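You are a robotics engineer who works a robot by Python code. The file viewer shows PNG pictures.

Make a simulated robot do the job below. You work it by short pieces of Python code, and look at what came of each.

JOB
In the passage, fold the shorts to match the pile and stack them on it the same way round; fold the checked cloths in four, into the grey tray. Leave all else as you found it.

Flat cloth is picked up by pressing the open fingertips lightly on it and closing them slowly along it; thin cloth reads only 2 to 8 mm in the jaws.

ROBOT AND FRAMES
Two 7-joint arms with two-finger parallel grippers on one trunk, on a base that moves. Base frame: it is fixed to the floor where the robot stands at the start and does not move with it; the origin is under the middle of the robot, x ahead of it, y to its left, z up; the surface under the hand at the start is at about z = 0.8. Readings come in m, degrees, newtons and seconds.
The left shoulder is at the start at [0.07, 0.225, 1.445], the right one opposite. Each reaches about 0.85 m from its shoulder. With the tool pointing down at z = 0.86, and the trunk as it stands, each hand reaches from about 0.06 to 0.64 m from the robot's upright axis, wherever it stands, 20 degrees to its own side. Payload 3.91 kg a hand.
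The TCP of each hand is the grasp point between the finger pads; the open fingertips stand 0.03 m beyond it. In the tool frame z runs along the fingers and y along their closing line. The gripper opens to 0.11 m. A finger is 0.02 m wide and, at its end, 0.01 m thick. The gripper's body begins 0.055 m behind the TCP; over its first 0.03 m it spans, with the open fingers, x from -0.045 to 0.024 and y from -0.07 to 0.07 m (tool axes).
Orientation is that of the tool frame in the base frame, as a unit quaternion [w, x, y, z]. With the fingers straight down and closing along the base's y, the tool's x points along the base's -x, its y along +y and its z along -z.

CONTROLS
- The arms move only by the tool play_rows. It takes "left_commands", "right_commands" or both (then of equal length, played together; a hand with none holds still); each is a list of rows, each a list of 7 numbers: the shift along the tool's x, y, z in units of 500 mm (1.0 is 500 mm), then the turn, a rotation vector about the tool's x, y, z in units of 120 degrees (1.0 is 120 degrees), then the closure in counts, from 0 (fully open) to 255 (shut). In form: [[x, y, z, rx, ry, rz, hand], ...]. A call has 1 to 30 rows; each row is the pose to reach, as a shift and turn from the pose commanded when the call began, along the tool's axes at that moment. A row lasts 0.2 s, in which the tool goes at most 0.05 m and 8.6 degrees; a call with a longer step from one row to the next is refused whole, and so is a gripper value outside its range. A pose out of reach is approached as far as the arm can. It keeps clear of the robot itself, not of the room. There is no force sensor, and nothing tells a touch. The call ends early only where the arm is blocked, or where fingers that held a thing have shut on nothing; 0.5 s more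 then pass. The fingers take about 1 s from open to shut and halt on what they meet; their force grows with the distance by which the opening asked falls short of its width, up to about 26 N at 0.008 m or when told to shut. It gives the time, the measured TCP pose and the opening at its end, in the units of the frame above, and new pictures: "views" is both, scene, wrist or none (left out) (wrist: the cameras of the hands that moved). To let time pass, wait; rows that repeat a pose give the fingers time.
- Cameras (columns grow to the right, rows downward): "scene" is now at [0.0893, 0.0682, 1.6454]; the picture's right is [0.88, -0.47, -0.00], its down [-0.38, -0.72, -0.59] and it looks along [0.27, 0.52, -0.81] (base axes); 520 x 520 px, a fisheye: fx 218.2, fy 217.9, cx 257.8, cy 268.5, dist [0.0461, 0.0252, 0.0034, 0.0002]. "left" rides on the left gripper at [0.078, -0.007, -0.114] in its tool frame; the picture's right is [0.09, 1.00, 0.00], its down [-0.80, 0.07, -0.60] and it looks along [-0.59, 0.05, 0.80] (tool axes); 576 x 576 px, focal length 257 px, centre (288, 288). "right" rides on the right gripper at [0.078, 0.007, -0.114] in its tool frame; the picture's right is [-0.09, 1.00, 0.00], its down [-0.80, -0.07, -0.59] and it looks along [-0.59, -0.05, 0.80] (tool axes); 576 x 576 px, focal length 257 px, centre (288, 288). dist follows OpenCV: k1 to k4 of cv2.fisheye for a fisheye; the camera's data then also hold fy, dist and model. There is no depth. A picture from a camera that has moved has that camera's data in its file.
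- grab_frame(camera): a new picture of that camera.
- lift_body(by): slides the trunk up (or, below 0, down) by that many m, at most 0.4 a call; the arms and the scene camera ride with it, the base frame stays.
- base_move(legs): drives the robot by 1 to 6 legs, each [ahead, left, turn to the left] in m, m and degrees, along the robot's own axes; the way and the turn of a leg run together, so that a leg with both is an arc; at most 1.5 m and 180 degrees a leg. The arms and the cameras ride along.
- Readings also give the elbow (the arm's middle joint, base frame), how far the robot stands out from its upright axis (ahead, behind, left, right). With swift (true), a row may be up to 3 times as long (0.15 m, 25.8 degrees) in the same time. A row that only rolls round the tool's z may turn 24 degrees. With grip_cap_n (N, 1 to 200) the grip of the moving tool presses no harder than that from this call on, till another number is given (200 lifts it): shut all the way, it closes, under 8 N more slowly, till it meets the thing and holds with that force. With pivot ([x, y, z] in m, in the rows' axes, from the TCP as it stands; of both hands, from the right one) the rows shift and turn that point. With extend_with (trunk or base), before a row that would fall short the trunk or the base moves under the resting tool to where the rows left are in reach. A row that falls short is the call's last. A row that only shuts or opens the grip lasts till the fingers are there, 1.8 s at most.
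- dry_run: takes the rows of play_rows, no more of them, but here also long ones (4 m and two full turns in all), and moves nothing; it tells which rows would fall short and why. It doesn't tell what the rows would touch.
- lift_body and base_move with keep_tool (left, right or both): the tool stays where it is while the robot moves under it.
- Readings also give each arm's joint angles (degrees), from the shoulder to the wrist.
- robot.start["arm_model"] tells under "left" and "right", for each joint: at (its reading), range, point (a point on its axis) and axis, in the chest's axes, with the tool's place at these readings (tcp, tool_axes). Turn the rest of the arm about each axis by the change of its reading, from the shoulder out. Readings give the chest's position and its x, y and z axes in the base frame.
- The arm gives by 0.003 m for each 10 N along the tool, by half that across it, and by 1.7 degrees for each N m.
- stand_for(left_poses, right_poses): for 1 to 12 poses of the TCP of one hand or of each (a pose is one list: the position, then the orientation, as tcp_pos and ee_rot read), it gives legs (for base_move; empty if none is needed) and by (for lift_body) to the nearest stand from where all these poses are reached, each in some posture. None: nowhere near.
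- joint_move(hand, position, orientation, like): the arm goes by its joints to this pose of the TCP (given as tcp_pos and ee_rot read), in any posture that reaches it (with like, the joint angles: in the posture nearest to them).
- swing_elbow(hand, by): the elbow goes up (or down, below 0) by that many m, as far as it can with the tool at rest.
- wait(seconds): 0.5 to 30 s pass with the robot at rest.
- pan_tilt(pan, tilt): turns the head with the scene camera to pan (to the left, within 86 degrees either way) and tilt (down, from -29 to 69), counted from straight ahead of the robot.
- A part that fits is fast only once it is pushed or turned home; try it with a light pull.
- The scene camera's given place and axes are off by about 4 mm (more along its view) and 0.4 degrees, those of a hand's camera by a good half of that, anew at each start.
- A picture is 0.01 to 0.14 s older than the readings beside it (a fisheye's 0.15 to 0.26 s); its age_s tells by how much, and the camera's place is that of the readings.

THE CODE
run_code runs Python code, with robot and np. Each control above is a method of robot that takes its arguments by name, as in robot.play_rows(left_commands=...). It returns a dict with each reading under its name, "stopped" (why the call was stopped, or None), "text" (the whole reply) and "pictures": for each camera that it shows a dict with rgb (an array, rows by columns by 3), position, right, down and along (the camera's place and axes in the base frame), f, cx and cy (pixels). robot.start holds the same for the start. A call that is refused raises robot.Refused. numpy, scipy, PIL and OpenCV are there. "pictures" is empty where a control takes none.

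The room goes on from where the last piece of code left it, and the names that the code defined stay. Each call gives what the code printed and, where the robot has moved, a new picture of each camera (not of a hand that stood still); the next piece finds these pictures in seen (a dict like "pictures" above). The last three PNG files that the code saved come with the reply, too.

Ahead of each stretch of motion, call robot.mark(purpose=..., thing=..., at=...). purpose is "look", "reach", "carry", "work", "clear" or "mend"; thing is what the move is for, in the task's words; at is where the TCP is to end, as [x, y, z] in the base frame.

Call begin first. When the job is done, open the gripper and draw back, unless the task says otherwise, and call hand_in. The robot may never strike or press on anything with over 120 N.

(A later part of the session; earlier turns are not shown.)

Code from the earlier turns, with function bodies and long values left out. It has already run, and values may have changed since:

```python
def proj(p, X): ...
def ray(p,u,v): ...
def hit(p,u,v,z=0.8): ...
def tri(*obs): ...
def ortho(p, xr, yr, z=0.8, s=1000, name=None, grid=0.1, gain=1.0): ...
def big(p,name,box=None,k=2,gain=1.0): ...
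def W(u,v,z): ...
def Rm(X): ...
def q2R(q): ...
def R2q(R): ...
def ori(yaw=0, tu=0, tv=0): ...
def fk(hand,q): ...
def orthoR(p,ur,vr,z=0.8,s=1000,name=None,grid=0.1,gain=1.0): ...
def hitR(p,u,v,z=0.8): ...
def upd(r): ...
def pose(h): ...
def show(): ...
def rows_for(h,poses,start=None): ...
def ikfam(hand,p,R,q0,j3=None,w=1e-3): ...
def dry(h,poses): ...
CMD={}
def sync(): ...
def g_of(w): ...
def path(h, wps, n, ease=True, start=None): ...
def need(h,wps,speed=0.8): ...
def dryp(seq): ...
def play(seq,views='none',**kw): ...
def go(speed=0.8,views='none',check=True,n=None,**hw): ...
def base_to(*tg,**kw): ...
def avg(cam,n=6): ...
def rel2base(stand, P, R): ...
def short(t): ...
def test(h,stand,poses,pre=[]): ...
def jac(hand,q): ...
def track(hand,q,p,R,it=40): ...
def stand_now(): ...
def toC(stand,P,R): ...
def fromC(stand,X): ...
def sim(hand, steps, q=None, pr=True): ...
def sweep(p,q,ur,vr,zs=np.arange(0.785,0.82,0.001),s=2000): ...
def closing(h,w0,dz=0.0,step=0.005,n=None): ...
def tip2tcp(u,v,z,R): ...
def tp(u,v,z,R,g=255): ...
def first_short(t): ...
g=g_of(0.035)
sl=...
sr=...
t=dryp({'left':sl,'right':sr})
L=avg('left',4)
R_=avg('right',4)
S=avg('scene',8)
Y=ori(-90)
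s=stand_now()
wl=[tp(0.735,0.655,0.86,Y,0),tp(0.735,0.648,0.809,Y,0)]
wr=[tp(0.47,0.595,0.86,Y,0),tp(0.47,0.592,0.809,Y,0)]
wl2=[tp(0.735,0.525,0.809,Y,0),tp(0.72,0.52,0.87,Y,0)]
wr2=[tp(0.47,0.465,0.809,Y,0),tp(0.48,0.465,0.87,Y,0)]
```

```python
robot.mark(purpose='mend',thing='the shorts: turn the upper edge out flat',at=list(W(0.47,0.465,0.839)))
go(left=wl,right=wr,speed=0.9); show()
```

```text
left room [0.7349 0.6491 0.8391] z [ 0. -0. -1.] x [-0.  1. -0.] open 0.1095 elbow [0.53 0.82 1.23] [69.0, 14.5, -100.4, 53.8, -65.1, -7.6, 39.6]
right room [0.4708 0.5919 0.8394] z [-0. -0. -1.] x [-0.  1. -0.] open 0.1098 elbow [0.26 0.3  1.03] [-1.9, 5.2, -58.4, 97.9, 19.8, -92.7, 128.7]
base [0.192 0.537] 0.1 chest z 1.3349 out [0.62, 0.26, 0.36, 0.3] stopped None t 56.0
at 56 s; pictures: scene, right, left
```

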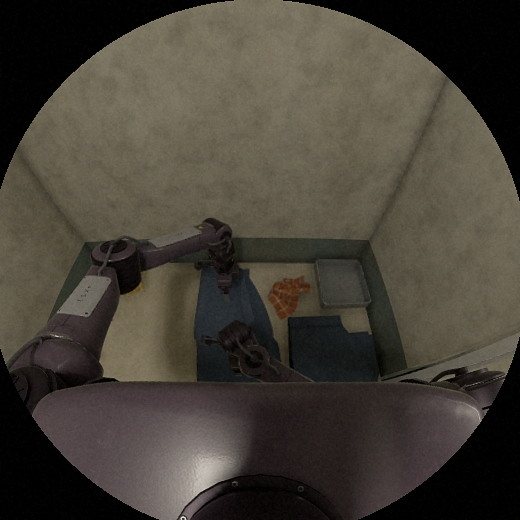

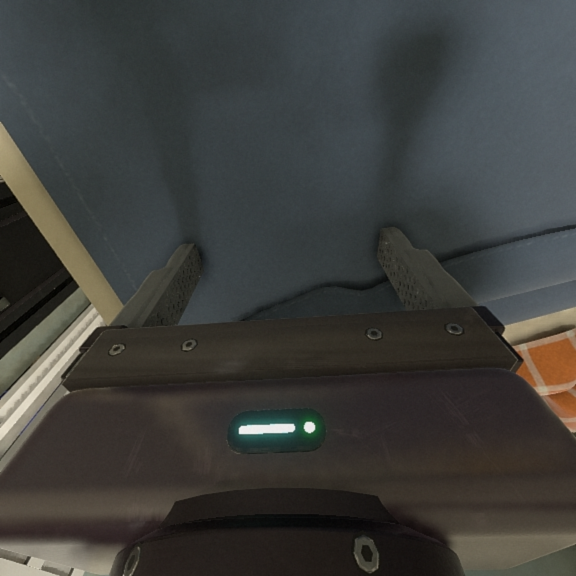

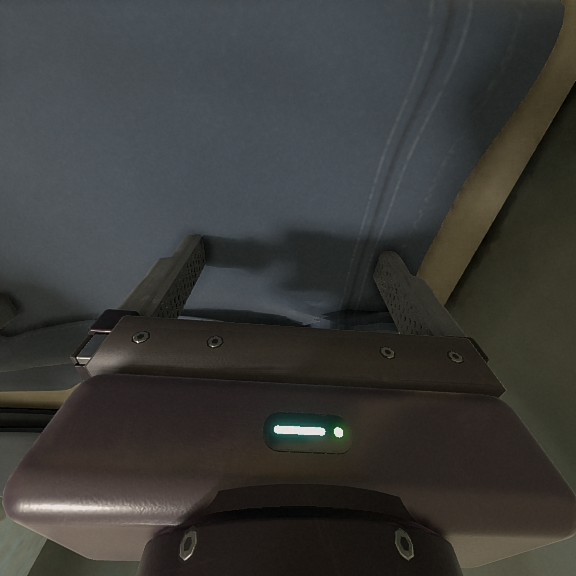

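```python
zt=0.8075
go(left=[tp(0.735,0.64,zt,Y,0),tp(0.735,0.527,zt,Y,0),tp(0.72,0.53,0.88,Y,0)],right=[tp(0.47,0.585,zt,Y,0),tp(0.47,0.465,zt,Y,0),tp(0.48,0.47,0.88,Y,0)],n=14); show()
L=avg('left',3);R_=avg('right',3);S=avg('scene',8)
orthoR(L,(0.5,0.88),(0.42,0.82),z=0.808,name='a.png',gain=1.6,grid=0.025,s=2500)
orthoR(R_,(0.3,0.68),(0.4,0.8),z=0.808,name='b.png',gain=2.,grid=0.025,s=2500)
orthoR(S,(0.3,0.9),(0.35,0.9),z=0.808,name='c.png',gain=2.4,grid=0.05,s=1600)
```

```text
left room [0.7198 0.5301 0.9104] z [ 0. -0. -1.] x [-0.  1. -0.] open 0.1095 elbow [0.55 0.75 1.25] [74.8, 1.5, -97.3, 54.0, -74.6, -8.0, 52.5]
right room [0.4798 0.4703 0.9105] z [-0. -0. -1.] x [-0.  1. -0.] open 0.1098 elbow [0.21 0.24 1.05] [-13.6, 15.9, -40.1, 122.4, 13.3, -102.1, 119.5]
base [0.192 0.537] 0.1 chest z 1.3346 out [0.6, 0.26, 0.28, 0.37] stopped None t 59.9
at 60 s; pictures: scene, right, left, a.png, b.png, c.png
```

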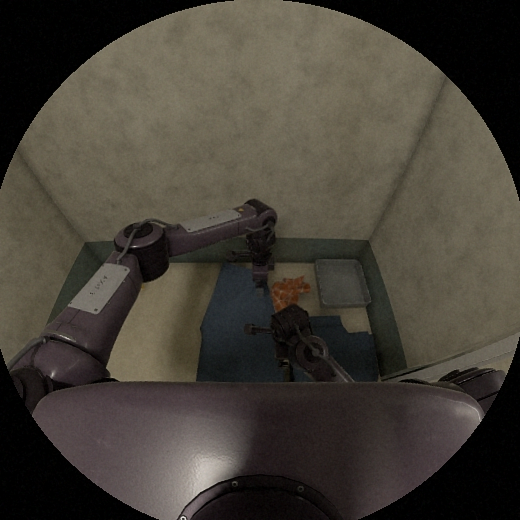

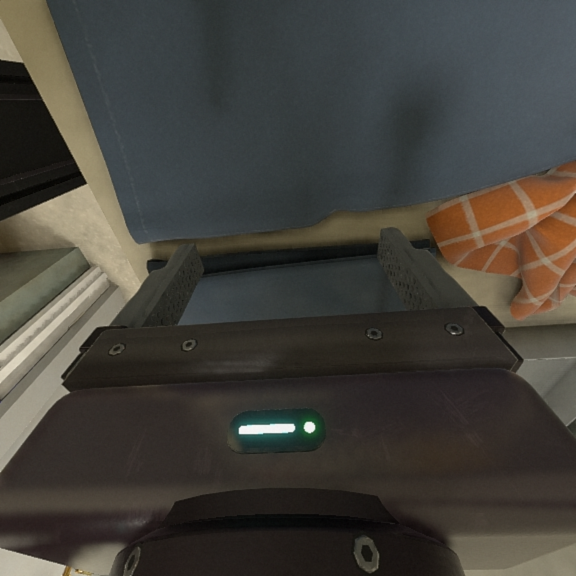

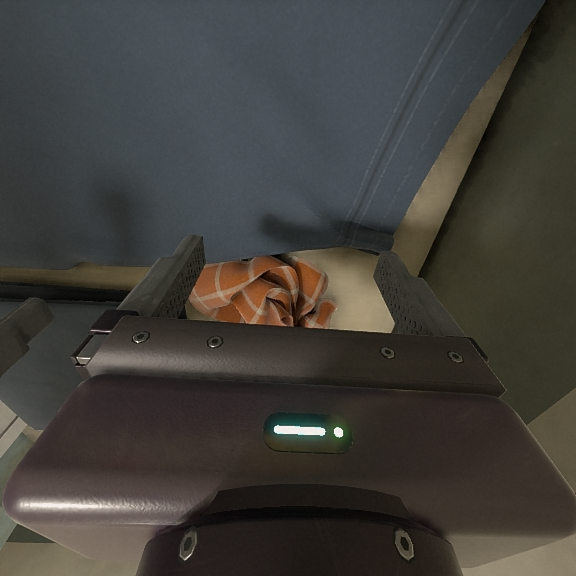

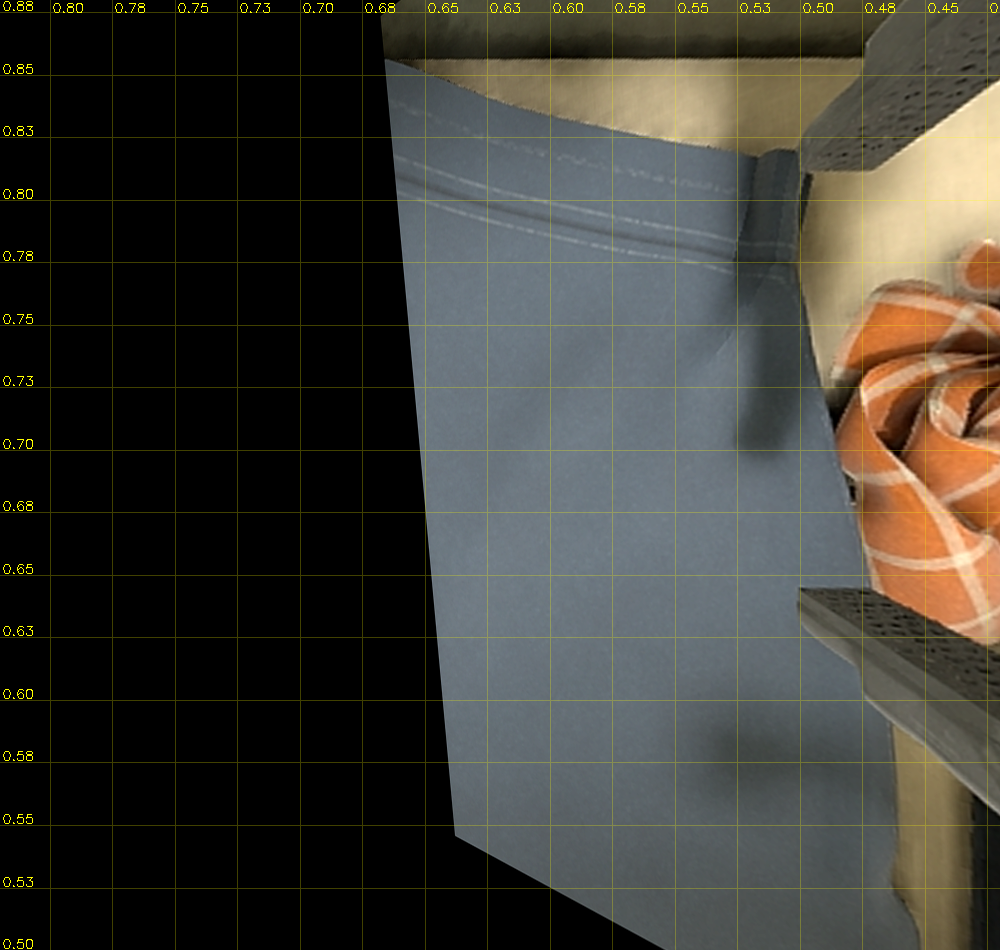

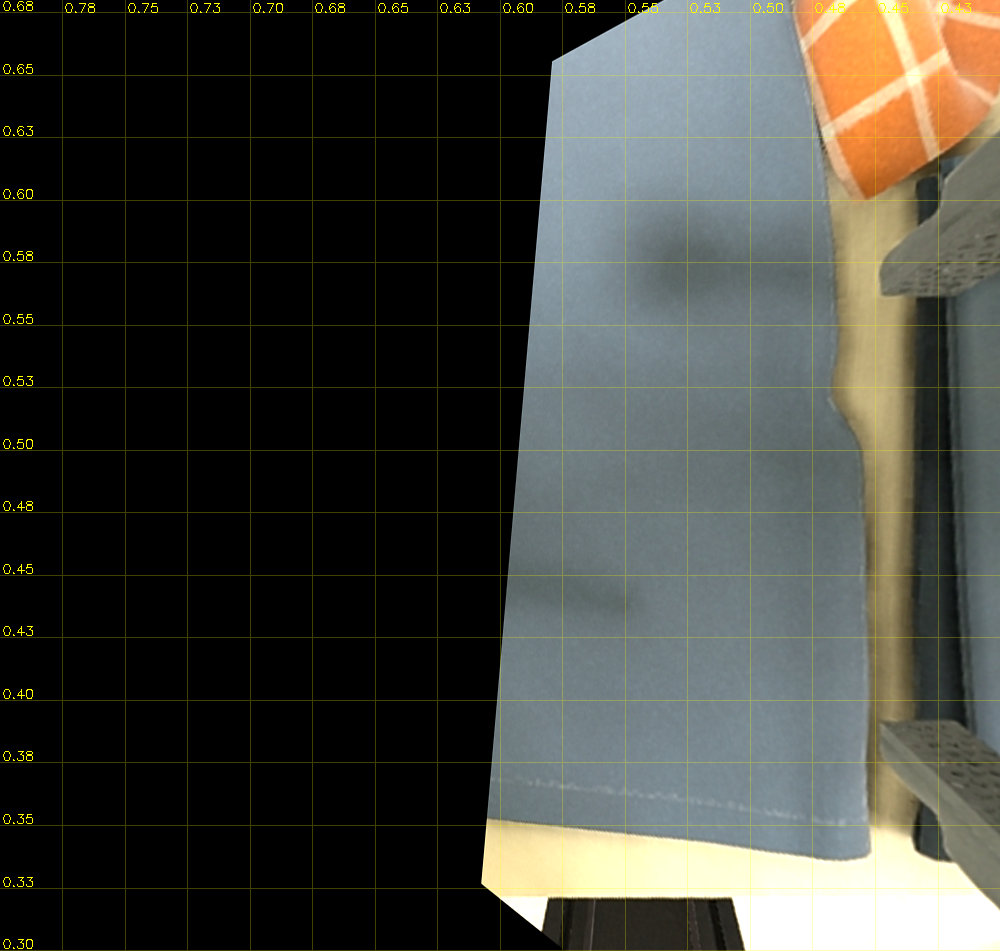

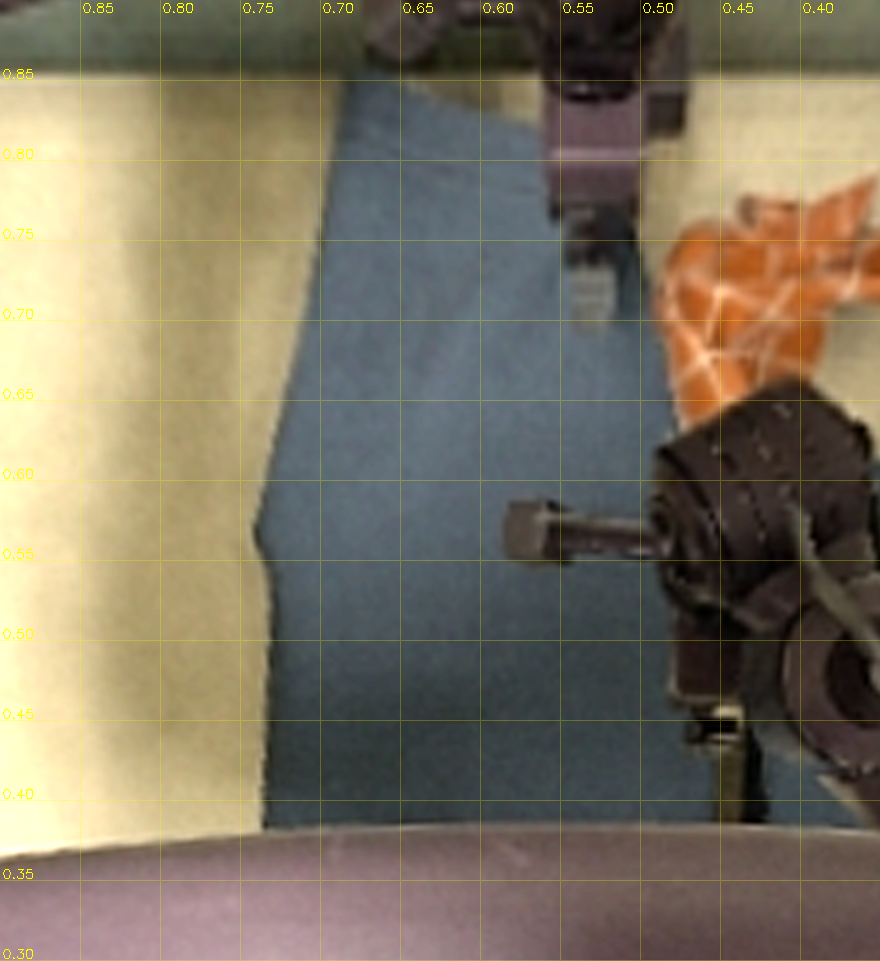

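```python
def tipR(u,v,z,R): return Rm(tip2tcp(u,v,z,R))
def plan2(s,pr=True):
    YA=ori(-99)
    Lp=[(0.572,0.705,0.86,YA),(0.572,0.705,0.806,YA),(0.56,0.715,0.95,ori(-97,10)),(0.53,0.70,1.09,ori(-94,30)),(0.53,0.40,1.095,ori(-90,30)),(0.635,0.40,1.08,ori(-90,30)),(0.45,0.40,0.92,ori(-90,45)),(0.362,0.40,0.835,ori(-90,60)),(0.29,0.40,0.86,ori(-90,60))]
    Rp=[(0.54,0.52,0.86,YA),(0.54,0.52,0.806,YA),(0.535,0.529,0.95,ori(-97,10)),(0.517,0.513,1.09,ori(-94,30)),(0.53,0.212,1.095,ori(-90,30)),(0.635,0.212,1.08,ori(-90,30)),(0.45,0.212,0.92,ori(-90,45)),(0.362,0.212,0.835,ori(-90,60)),(0.29,0.212,0.86,ori(-90,60))]
    for h,Pp in (('left',Lp),('right',Rp)):
        sim(h,[(s,tipR(*p),p[3]) for p in Pp],pr=pr)
        print(first_short(test(h,s,[(tipR(*p),p[3]) for p in Pp])))
for s in ((0.05,0.46,0,1.335),(0.05,0.46,0,1.39)):
    print(s); plan2(s)
```

```text
(0.05, 0.46, 0, 1.335)
  left [0.572 0.705 0.89 ] q [  75   39 -101   74  -67   -5   27] err 0.000 elbow [0.36 0.86 1.27] wrist [0.58 0.71 1.16]
  left [0.572 0.705 0.836] q [  70   35 -104   66  -61   -5   23] err 0.000 elbow [0.36 0.84 1.24] wrist [0.58 0.71 1.1 ]
  left [0.555 0.715 0.98 ] q [ 82  54 -97  98 -70 -13  36] err 0.000 elbow [0.31 0.91 1.31] wrist [0.52 0.73 1.24]
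  left [0.515 0.7   1.116] q [ 93  68 -89 129 -77 -23  54] err 0.000 elbow [0.25 0.95 1.34] wrist [0.41 0.72 1.36]
  left [0.515 0.4   1.121] q [ 105    3 -100  101  -83  -16   99] err 0.000 elbow [0.41 0.68 1.41] wrist [0.4  0.4  1.36]
  left [0.62  0.4   1.106] q [ 102    1 -104   80  -72  -15   78] err 0.000 elbow [0.41 0.67 1.4 ] wrist [0.5  0.4  1.35]
  left [0.429 0.4   0.941] q [  87  -19 -127  100  -83  -47  131] err 0.000 elbow [0.4  0.57 1.31] wrist [0.29 0.36 1.14]
  left [0.336 0.4   0.85 ] q [  36   -3 -112   83  -77 -111  100] err 0.028 elbow [0.29 0.65 1.09] wrist [0.23 0.39 0.99]
  left [0.264 0.4   0.875] q [  45   -5 -132   99  -19 -114   60] err 0.000 elbow [0.32 0.64 1.12] wrist [0.16 0.43 1.01]
row 7: the arm would meet the other arm; short by 0.107 m and 6.0 degrees
  right [0.54 0.52 0.89] q [ 22 -14 -34  68  13 -95 123] err 0.000 elbow [0.24 0.32 1.07] wrist [0.47 0.49 1.08]
  right [0.54  0.52  0.836] q [ 22 -16 -32  59  12 -86 122] err 0.000 elbow [0.24 0.33 1.08] wrist [0.47 0.49 1.03]
  right [0.53  0.529 0.98 ] q [  23   -8  -45   87   16 -102  126] err 0.000 elbow [0.25 0.29 1.07] wrist [0.44 0.49 1.14]
  right [0.502 0.513 1.116] q [  34    4  -58  112   15 -112  137] err 0.000 elbow [0.3  0.23 1.09] wrist [0.38 0.47 1.23]
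  right [0.515 0.212 1.121] q [   5   10   -4  133   24 -108   76] err 0.000 elbow [0.17 0.18 1.04] wrist [0.37 0.23 1.23]
  right [0.62  0.212 1.106] q [  20    5   -4  110   23 -101   72] err 0.000 elbow [0.24 0.21 1.06] wrist [0.47 0.23 1.23]
  right [0.429 0.212 0.941] q [-39 -20  14 132 -17 -46  81] err 0.000 elbow [-0.04  0.33  1.1 ] wrist [0.22 0.22 1.08]
  right [0.336 0.212 0.85 ] q [-53 -20  19 114 -25   0  80] err 0.000 elbow [-0.1   0.33  1.15] wrist [0.11 0.21 0.99]
  right [0.264 0.212 0.875] q [-63 -21  24 117 -33   8  81] err 0.017 elbow [-0.12  0.33  1.19] wrist [0.05 0.2  1.01]
row 1: the arm would meet the robot's body; short by 0.056 m and 2.0 degrees
(0.05, 0.46, 0, 1.39)
  left [0.572 0.705 0.89 ] q [  71   34 -105   66  -60   -4   24] err 0.000 elbow [0.36 0.84 1.3 ] wrist [0.58 0.71 1.16]
  left [0.572 0.705 0.836] q [  65   28 -107   55  -54   -2   20] err 0.000 elbow [0.36 0.81 1.27] wrist [0.57 0.71 1.1 ]
  left [0.555 0.715 0.98 ] q [  77   51 -101   93  -62  -15   33] err 0.000 elbow [0.32 0.9  1.34] wrist [0.52 0.73 1.24]
  left [0.515 0.7   1.116] q [ 87  68 -95 127 -67 -30  48] err 0.000 elbow [0.25 0.95 1.38] wrist [0.41 0.72 1.35]
  left [0.515 0.4   1.121] q [  95    3 -100   99  -83  -26   96] err 0.000 elbow [0.42 0.68 1.41] wrist [0.41 0.4  1.36]
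  left [0.62  0.4   1.106] q [  93    2 -103   77  -70  -23   74] err 0.000 elbow [0.42 0.67 1.4 ] wrist [0.51 0.41 1.35]
  left [0.429 0.4   0.941] q [  70  -11 -123   91  -80  -63  115] err 0.000 elbow [0.39 0.61 1.28] wrist [0.31 0.37 1.15]
  left [0.336 0.4   0.85 ] q [  40  -14 -129   69  -72  -97  110] err 0.007 elbow [0.3  0.6  1.16] wrist [0.21 0.37 1.  ]
  left [0.264 0.4   0.875] q [  33   -6 -125   81  -58 -112   92] err 0.000 elbow [0.27 0.63 1.14] wrist [0.16 0.4  1.02]
row 7: the arm would meet the other arm; short by 0.131 m and 8.0 degrees
  right [0.54 0.52 0.89] q [ 22 -16 -32  59  12 -85 122] err 0.000 elbow [0.24 0.33 1.13] wrist [0.47 0.49 1.09]
  right [0.54  0.52  0.836] q [ 24 -18 -29  45  11 -75 123] err 0.000 elbow [0.25 0.34 1.14] wrist [0.47 0.49 1.05]
  right [0.53  0.529 0.98 ] q [ 20  -8 -45  81  18 -94 125] err 0.000 elbow [0.23 0.29 1.12] wrist [0.43 0.49 1.15]
  right [0.502 0.513 1.116] q [  31    8  -63  109   21 -104  137] err 0.000 elbow [0.28 0.21 1.14] wrist [0.37 0.46 1.24]
  right [0.515 0.212 1.121] q [ -3   7  -4 130  26 -98  71] err 0.000 elbow [0.13 0.2  1.09] wrist [0.36 0.24 1.24]
  right [0.62  0.212 1.106] q [ 14   2  -3 107  25 -92  68] err 0.000 elbow [0.21 0.23 1.1 ] wrist [0.47 0.24 1.24]
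  right [0.429 0.212 0.941] q [-37 -21  16 122 -17 -39  77] err 0.000 elbow [-0.03  0.34  1.15] wrist [0.22 0.22 1.09]
  right [0.336 0.212 0.85 ] q [-46 -19  22 102 -26   5  76] err 0.000 elbow [-0.07  0.32  1.18] wrist [0.11 0.21 0.99]
  right [0.264 0.212 0.875] q [-59 -21  23 108 -31  11  76] err 0.000 elbow [-0.11  0.33  1.23] wrist [0.04 0.21 1.02]
row 1: the arm would meet the robot's body; short by 0.073 m and 3.0 degrees
at 60 s; pictures: scene
```

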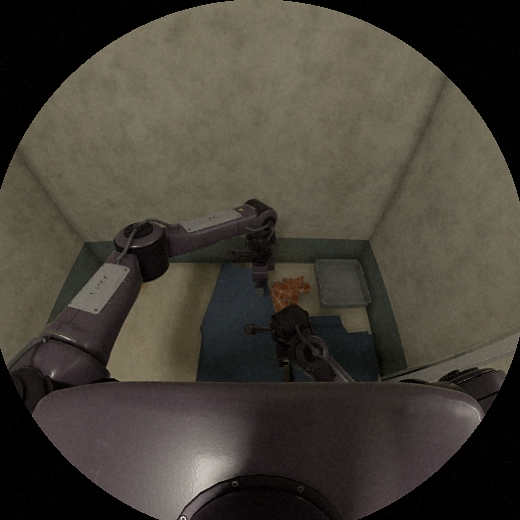

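```python
def dry2(steps):
    # steps: list of (stand, Lpose, Rpose), poses as (u,v,z_tip,R)
    seq={'left':[],'right':[]}
    for s,a,b in steps:
        for h,p in (('left',a),('right',b)): seq[h].append(rel2base(s,tipR(*p),p[3])+(0,))
    return short(robot.dry_run(**{h+'_commands':rows_for(h,ps,CMD[h]) for h,ps in seq.items()})['text'])
def sim2(steps):
    for i,h in ((1,'left'),(2,'right')): sim(h,[(st[0],tipR(*st[i]),st[i][3]) for st in steps])
def plan3(s1,tend=50,t0=25):
    s0=stand_now(); YA=ori(-99); du=s1[0]-s0[0]; dv=s1[1]-s0[1]
    st=[(s0,(0.572,0.705,0.86,YA),(0.54,0.52,0.86,YA)),(s0,(0.572,0.705,0.806,YA),(0.54,0.52,0.806,YA)),
        (s0,(0.60,0.71,0.95,ori(-96,10)),(0.58,0.523,0.95,ori(-96,10))),
        (s0,(0.66,0.70,1.10,ori(-92,t0)),(0.655,0.512,1.10,ori(-92,t0))),
        (s1,(0.55,0.41,1.10,ori(-90,t0)),(0.55,0.222,1.10,ori(-90,t0))),
        (s1,(0.635,0.40,1.08,ori(-90,t0)),(0.635,0.212,1.08,ori(-90,t0))),
        (s1,(0.535,0.40,1.0,ori(-90,t0+3)),(0.535,0.212,1.0,ori(-90,t0+3))),
        (s1,(0.45,0.40,0.92,ori(-90,t0+8)),(0.45,0.212,0.92,ori(-90,t0+8))),
        (s1,(0.362,0.40,0.835,ori(-90,tend)),(0.362,0.212,0.835,ori(-90,tend))),
        (s1,(0.31,0.40,0.85,ori(-90,tend)),(0.31,0.212,0.85,ori(-90,tend)))]
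    return st
for s1 in ((0.05,0.46,0,1.335),(0.02,0.48,0,1.335),(0.02,0.42,0,1.335),(0.02,0.46,0,1.40)):
    for tend in (35,50):
        print(s1,tend,dry2(plan3(s1,tend)))
sim2(plan3((0.02,0.48,0,1.335)))
```

```text
(0.05, 0.46, 0, 1.335) 35 left hand would fall short: row 10 (row 10: the arm would meet the robot's body; short by 0.043 m and 0.0 degrees; another posture of the arm reaches the last pose)
right hand would fall short: row 4, 8 (row 4: joint 6 at its end; short by 0.021 m and 2.0 degrees; another posture of the arm reaches the last pose)
(0.05, 0.46, 0, 1.335) 50 left hand would fall short: row 9, 10 (row 9: the arm would meet the robot's body; short by 0.075 m and 10.0 degrees; another posture of the arm reaches the last pose)
right hand would fall short: row 4, 8 (row 4: joint 6 at its end; short by 0.021 m and 2.0 degrees; another posture of the arm reaches the last pose)
(0.02, 0.48, 0, 1.335) 35 left hand would fall short: row 10 (row 10: the arm would meet the robot's body; short by 0.024 m and 0.0 degrees; no clear posture reaches the last pose from here; it does with the base 0.1 m ahead and 0.0 to the left; it does with the tool turned by [2.0, -15.0, 0.0] degrees about the base axes)
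right hand would fall short: row 4, 8 (row 4: joint 6 at its end; short by 0.021 m and 2.0 degrees; another posture of the arm reaches the last pose)
(0.02, 0.48, 0, 1.335) 50 left hand would fall short: row 9, 10 (row 9: the arm would meet the robot's body; short by 0.044 m and 6.0 degrees; another posture of the arm reaches the last pose)
right hand would fall short: row 4, 8 (row 4: joint 6 at its end; short by 0.021 m and 2.0 degrees; another posture of the arm reaches the last pose)
(0.02, 0.42, 0, 1.335) 35 left hand would fall short: row 10 (row 10: the arm would meet the robot's body; short by 0.003 m and 0.0 degrees; another posture of the arm reaches the last pose)
right hand would fall short: row 4 (row 4: joint 6 at its end; short by 0.021 m and 2.0 degrees; another posture of the arm reaches the last pose)
(0.02, 0.42, 0, 1.335) 50 left hand would fall short: row 9, 10 (row 9: the arm would meet the robot's body; short by 0.032 m and 4.0 degrees; another posture of the arm reaches the last pose)
right hand would fall short: row 4 (row 4: joint 6 at its end; short by 0.021 m and 2.0 degrees; another posture of the arm reaches the last pose)
(0.02, 0.46, 0, 1.4) 35 right hand would fall short: row 4 (row 4: joint 6 at its end; short by 0.021 m and 2.0 degrees; another posture of the arm reaches the last pose)
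(0.02, 0.46, 0, 1.4) 50 right hand would fall short: row 4 (row 4: joint 6 at its end; short by 0.021 m and 2.0 degrees; another posture of the arm reaches the last pose)
  left [0.572 0.705 0.89 ] q [  70   44 -101  107  -69  -21   51] err 0.000 elbow [0.47 0.96 1.25] wrist [0.59 0.72 1.15]
  left [0.572 0.705 0.836] q [  65   41 -104   99  -62  -23   45] err 0.000 elbow [0.47 0.94 1.23] wrist [0.6  0.72 1.1 ]
  left [0.595 0.71  0.98 ] q [ 78  50 -96 119 -77 -23  61] err 0.000 elbow [0.46 0.98 1.29] wrist [0.58 0.72 1.24]
  left [0.647 0.7   1.127] q [102  50 -95 126 -83 -15  74] err 0.000 elbow [0.47 0.98 1.38] wrist [0.55 0.7  1.38]
  left [0.537 0.41  1.127] q [102   2 -97  85 -82 -12  84] err 0.000 elbow [0.38 0.69 1.4 ] wrist [0.44 0.41 1.38]
  left [0.622 0.4   1.107] q [  99   -6 -102   61  -74   -9   67] err 0.000 elbow [0.38 0.65 1.38] wrist [0.52 0.4  1.35]
  left [0.521 0.4   1.026] q [  93   -2 -105   86  -74  -24   87] err 0.000 elbow [0.39 0.68 1.34] wrist [0.43 0.4  1.27]
  left [0.434 0.4   0.945] q [  84   -7 -115   94  -74  -40  104] err 0.000 elbow [0.38 0.65 1.3 ] wrist [0.34 0.39 1.18]
  left [0.339 0.4   0.854] q [  44   -6 -110   83  -83  -93  103] err 0.007 elbow [0.29 0.65 1.12] wrist [0.24 0.38 1.03]
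  left [0.287 0.4   0.869] q [  30   -1  -99   89  -82 -110   91] err 0.000 elbow [0.24 0.68 1.07] wrist [0.21 0.4  1.03]
  right [0.54 0.52 0.89] q [  -2    6  -42  106   15 -101  126] err 0.000 elbow [0.27 0.29 1.03] wrist [0.47 0.49 1.07]
  right [0.54  0.52  0.836] q [ -4   4 -41  98  15 -92 125] err 0.000 elbow [0.26 0.3  1.03] wrist [0.47 0.49 1.03]
  right [0.575 0.523 0.98 ] q [   7    9  -46  116   14 -108  129] err 0.000 elbow [0.31 0.28 1.04] wrist [0.49 0.48 1.14]
  right [0.642 0.512 1.127] q [  23   13  -45  123   20 -113  121] err 0.029 elbow [0.39 0.26 1.07] wrist [0.52 0.46 1.22]
  right [0.537 0.222 1.127] q [  17    9   -3  119   22 -113   74] err 0.000 elbow [0.2  0.21 1.06] wrist [0.41 0.24 1.25]
  right [0.622 0.212 1.107] q [  28    5   -1   99   21 -103   70] err 0.000 elbow [0.25 0.23 1.08] wrist [0.49 0.24 1.24]
  right [0.521 0.212 1.026] q [  1   0   2 119  23 -93  65] err 0.000 elbow [0.12 0.25 1.04] wrist [0.37 0.24 1.16]
  right [0.434 0.212 0.945] q [-23 -18  16 127 -10 -69  76] err 0.000 elbow [-0.    0.34  1.06] wrist [0.26 0.23 1.09]
  right [0.339 0.212 0.854] q [-46 -20  22 118 -25 -20  82] err 0.000 elbow [-0.1   0.35  1.12] wrist [0.12 0.22 1.  ]
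  right [0.287 0.212 0.869] q [-56 -22  23 124 -29 -15  84] err 0.000 elbow [-0.13  0.36  1.16] wrist [0.07 0.21 1.03]
at 60 s; pictures: scene
```

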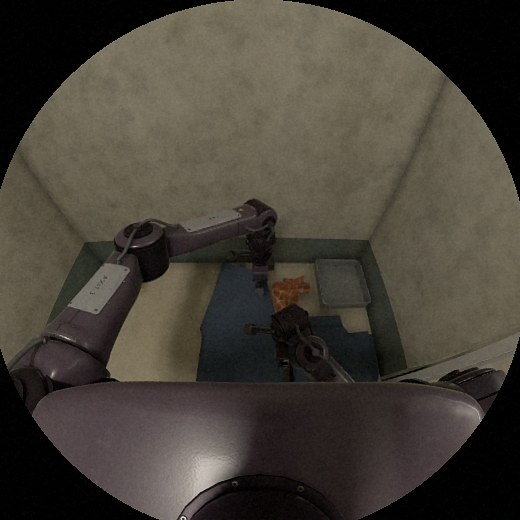

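```python
YA=ori(-99); g=g_of(0.066)
robot.mark(purpose='reach',thing='the shorts: cross-fold line',at=list(W(0.572,0.703,0.834)))
go(left=[tp(0.66,0.64,0.885,ori(-94),g),tp(0.572,0.703,0.85,YA,g),tp(0.572,0.703,0.825,YA,g)],right=[tp(0.50,0.49,0.87,ori(-94),g),tp(0.541,0.52,0.85,YA,g),tp(0.541,0.52,0.825,YA,g)],speed=0.8); show()
L=avg('left',2);R_=avg('right',2)
orthoR(L,(0.4,0.8),(0.5,0.9),z=0.806,name='a.png',gain=1.6,grid=0.025,s=2500)
orthoR(R_,(0.3,0.75),(0.4,0.8),z=0.806,name='b.png',gain=2.,grid=0.025,s=2500)
```

```text
left room [0.5728 0.7033 0.8551] z [ 0. -0. -1.] x [ 0.15  0.99 -0.  ] open 0.0662 elbow [0.48 0.95 1.24] [68.2, 42.0, -105.1, 101.8, -63.1, -21.8, 48.0]
right room [0.5415 0.5197 0.8555] z [-0. -0. -1.] x [ 0.16  0.99 -0.  ] open 0.0664 elbow [0.26 0.3  1.03] [-3.4, 5.0, -41.1, 101.0, 15.9, -95.3, 124.5]
base [0.192 0.537] 0.1 chest z 1.3344 out [0.47, 0.26, 0.49, 0.3] stopped None t 62.9
at 63 s; pictures: scene, right, left, a.png, b.png
```

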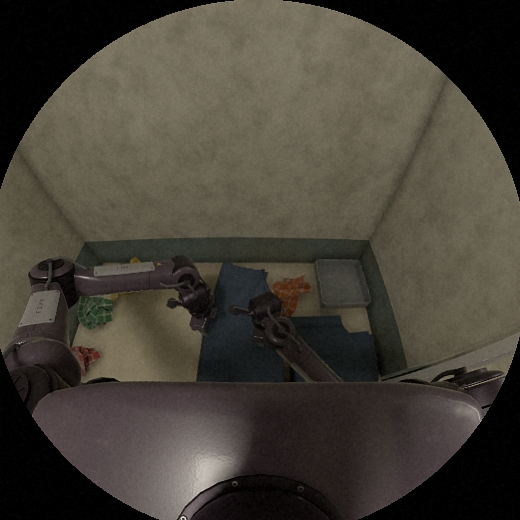

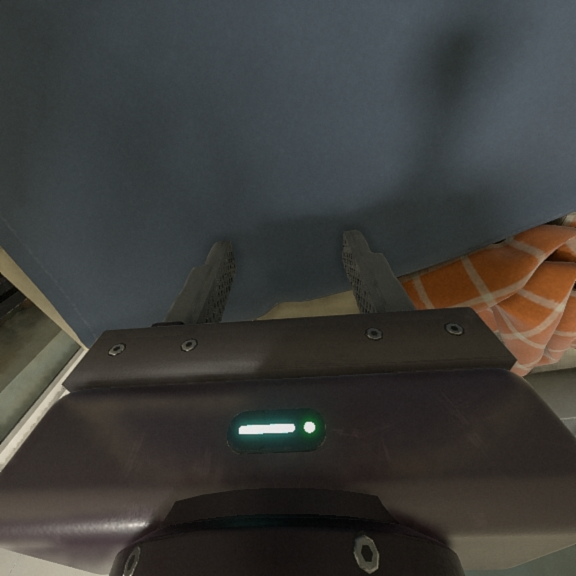

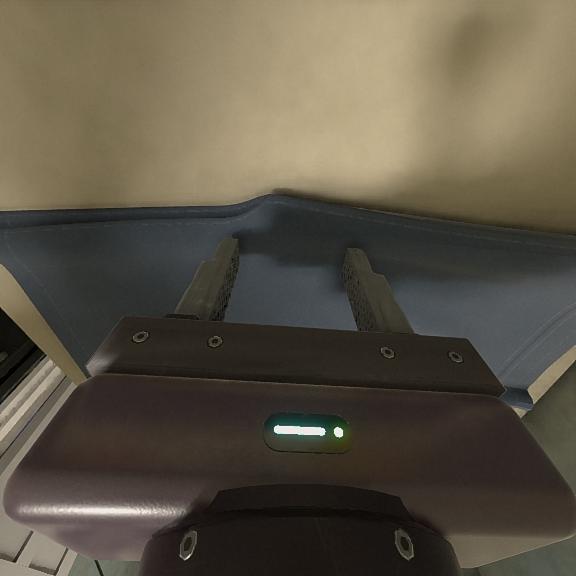

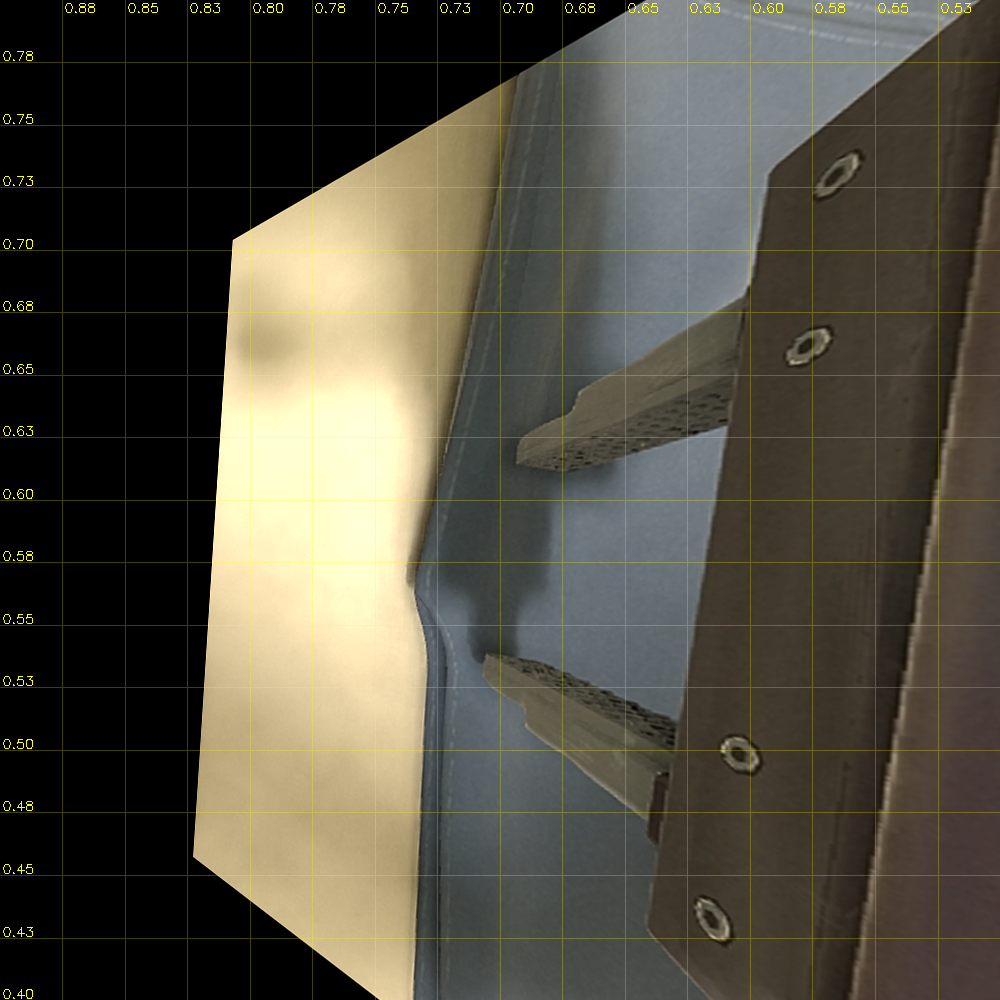

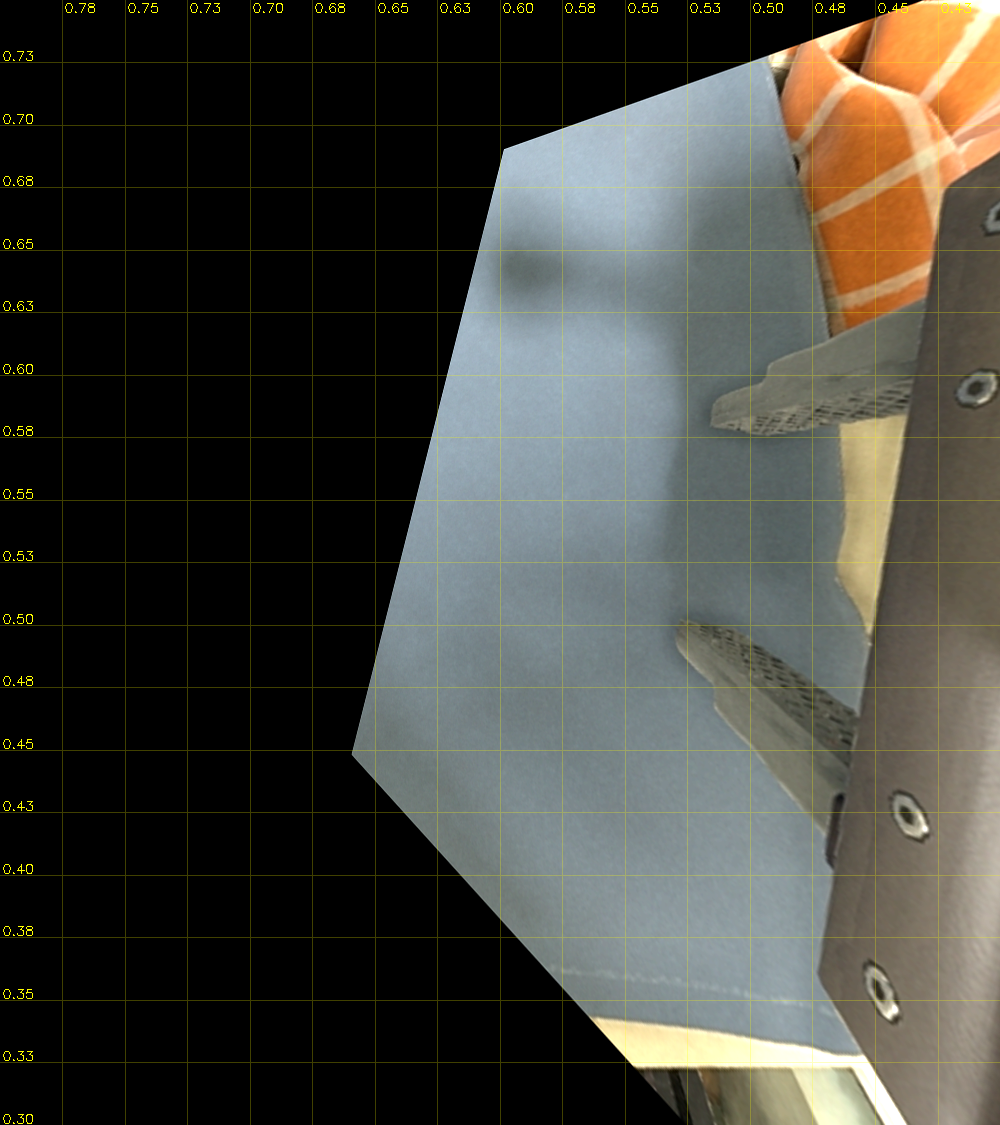

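```python
go(left=[tp(0.573,0.701,0.8035,YA,g)],right=[tp(0.541,0.519,0.8035,YA,g)],n=3); show()
robot.mark(purpose='work',thing='the shorts: pinch the cross-fold line',at=list(CMD['left'][0]))
def closing(h,ws,dz=0.0):
    p,R=CMD[h]
    return [(p+[0,0,dz*(i+1)/len(ws)],R,g_of(w)) for i,w in enumerate(ws)]
ws=[0.058,0.05,0.042,0.034,0.026,0.018,0]
r=play({'left':closing('left',ws,0.001),'right':closing('right',ws,0.001)},views='wrist'); show()
big(r['pictures']['left'],'a.png',box=(140,130,440,340),k=3,gain=1.6)
big(r['pictures']['right'],'b.png',box=(140,130,440,340),k=3,gain=1.6)
```

```text
left room [0.5735 0.7011 0.8352] z [ 0. -0. -1.] x [ 0.15  0.99 -0.  ] open 0.0662 elbow [0.48 0.94 1.23] [66.1, 40.3, -105.8, 98.4, -60.5, -22.4, 45.9]
right room [0.5409 0.5193 0.8354] z [ 0.  0. -1.] x [0.16 0.99 0.  ] open 0.0663 elbow [0.25 0.3  1.03] [-4.2, 4.3, -40.3, 97.9, 16.0, -91.9, 123.6]
base [0.192 0.537] 0.1 chest z 1.3346 out [0.47, 0.26, 0.48, 0.3] stopped None t 63.8
left room [0.5737 0.7006 0.8361] z [-0.  0. -1.] x [0.16 0.99 0.  ] open 0.0041 elbow [0.48 0.94 1.23] [66.2, 40.0, -105.6, 98.2, -61.2, -22.3, 46.1]
right room [0.5412 0.5192 0.8355] z [ 0.  0. -1.] x [0.16 0.99 0.  ] open 0.0037 elbow [0.25 0.3  1.03] [-4.2, 4.2, -40.2, 97.9, 16.0, -91.8, 123.5]
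base [0.192 0.537] 0.1 chest z 1.3344 out [0.47, 0.26, 0.48, 0.3] stopped None t 68.7
at 69 s; pictures: scene, right, left, a.png, b.png
```

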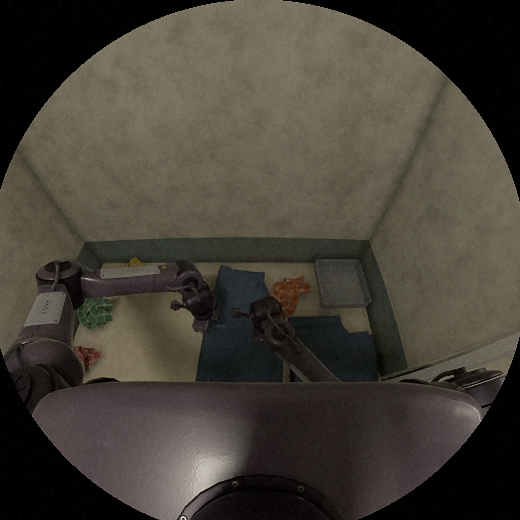

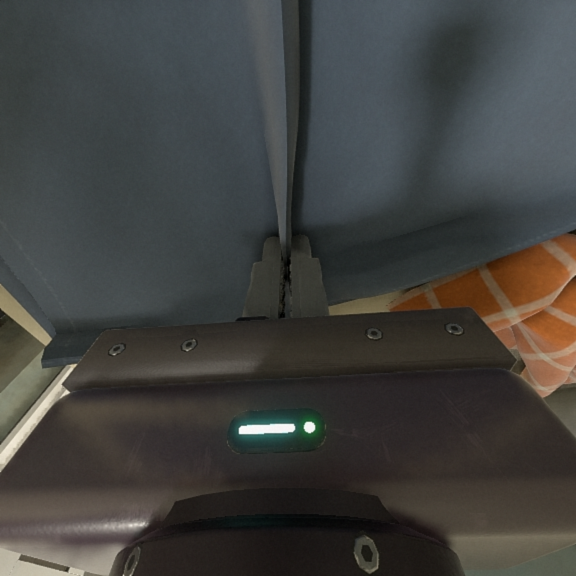

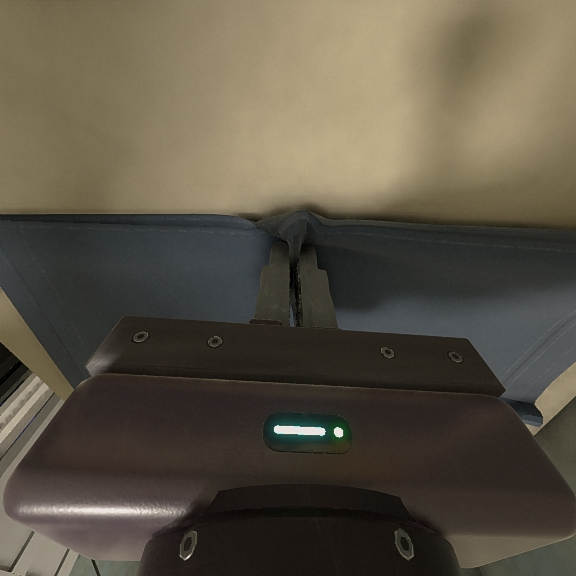

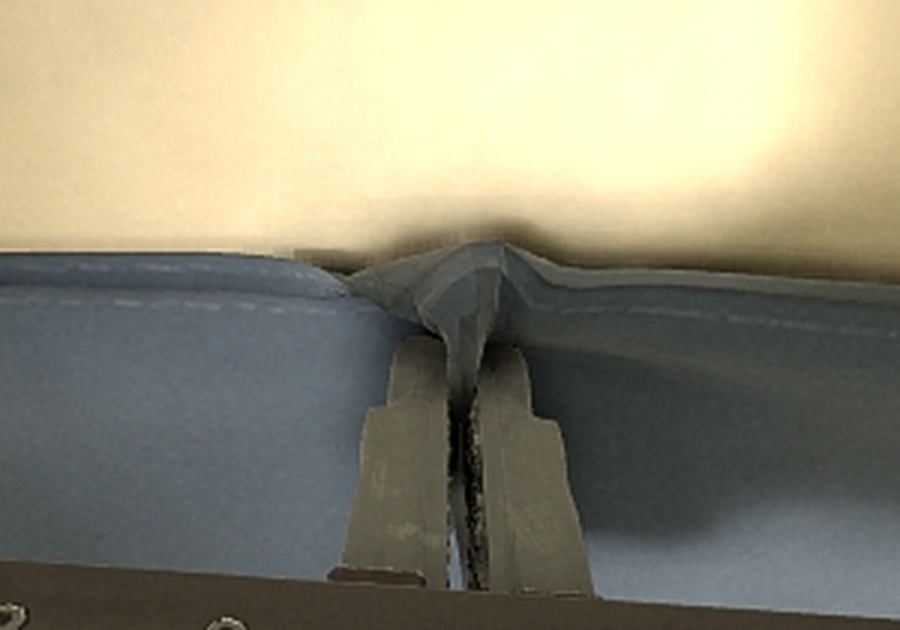

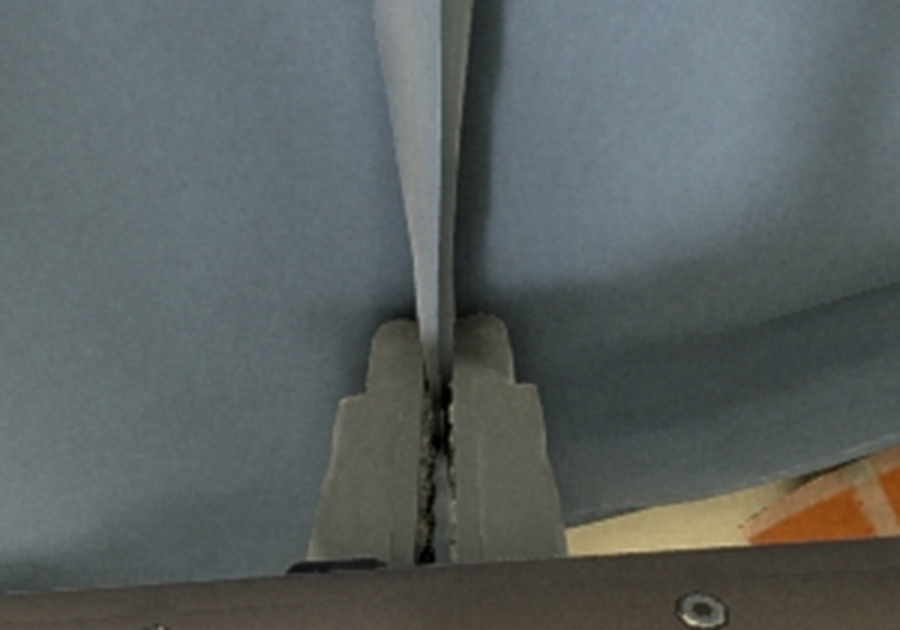

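```python
robot.mark(purpose='mend',thing='the shorts: only the top ply was pinched; pinch again, firmer',at=list(CMD['left'][0]))
ws=[0.025,0.045,0.066]
r=play({'left':closing('left',ws,0.0),'right':closing('right',ws,0.0)},views='wrist'); show()
big(r['pictures']['left'],'a.png',box=(0,130,576,440),k=2.2,gain=1.6)
big(r['pictures']['right'],'b.png',box=(0,0,576,400),k=2.2,gain=1.6)
```

```text
left room [0.5738 0.7007 0.8355] z [-0. -0. -1.] x [ 0.16  0.99 -0.  ] open 0.0653 elbow [0.48 0.94 1.23] [66.1, 40.0, -105.6, 98.0, -61.1, -22.0, 45.8]
right room [0.5412 0.5187 0.8356] z [-0.  0. -1.] x [ 0.16  0.99 -0.  ] open 0.066 elbow [0.25 0.3  1.03] [-4.1, 4.2, -40.1, 97.8, 16.0, -92.1, 123.4]
base [0.192 0.537] 0.1 chest z 1.3344 out [0.47, 0.26, 0.48, 0.3] stopped None t 71.1
at 71 s; pictures: scene, right, left, a.png, b.png
```

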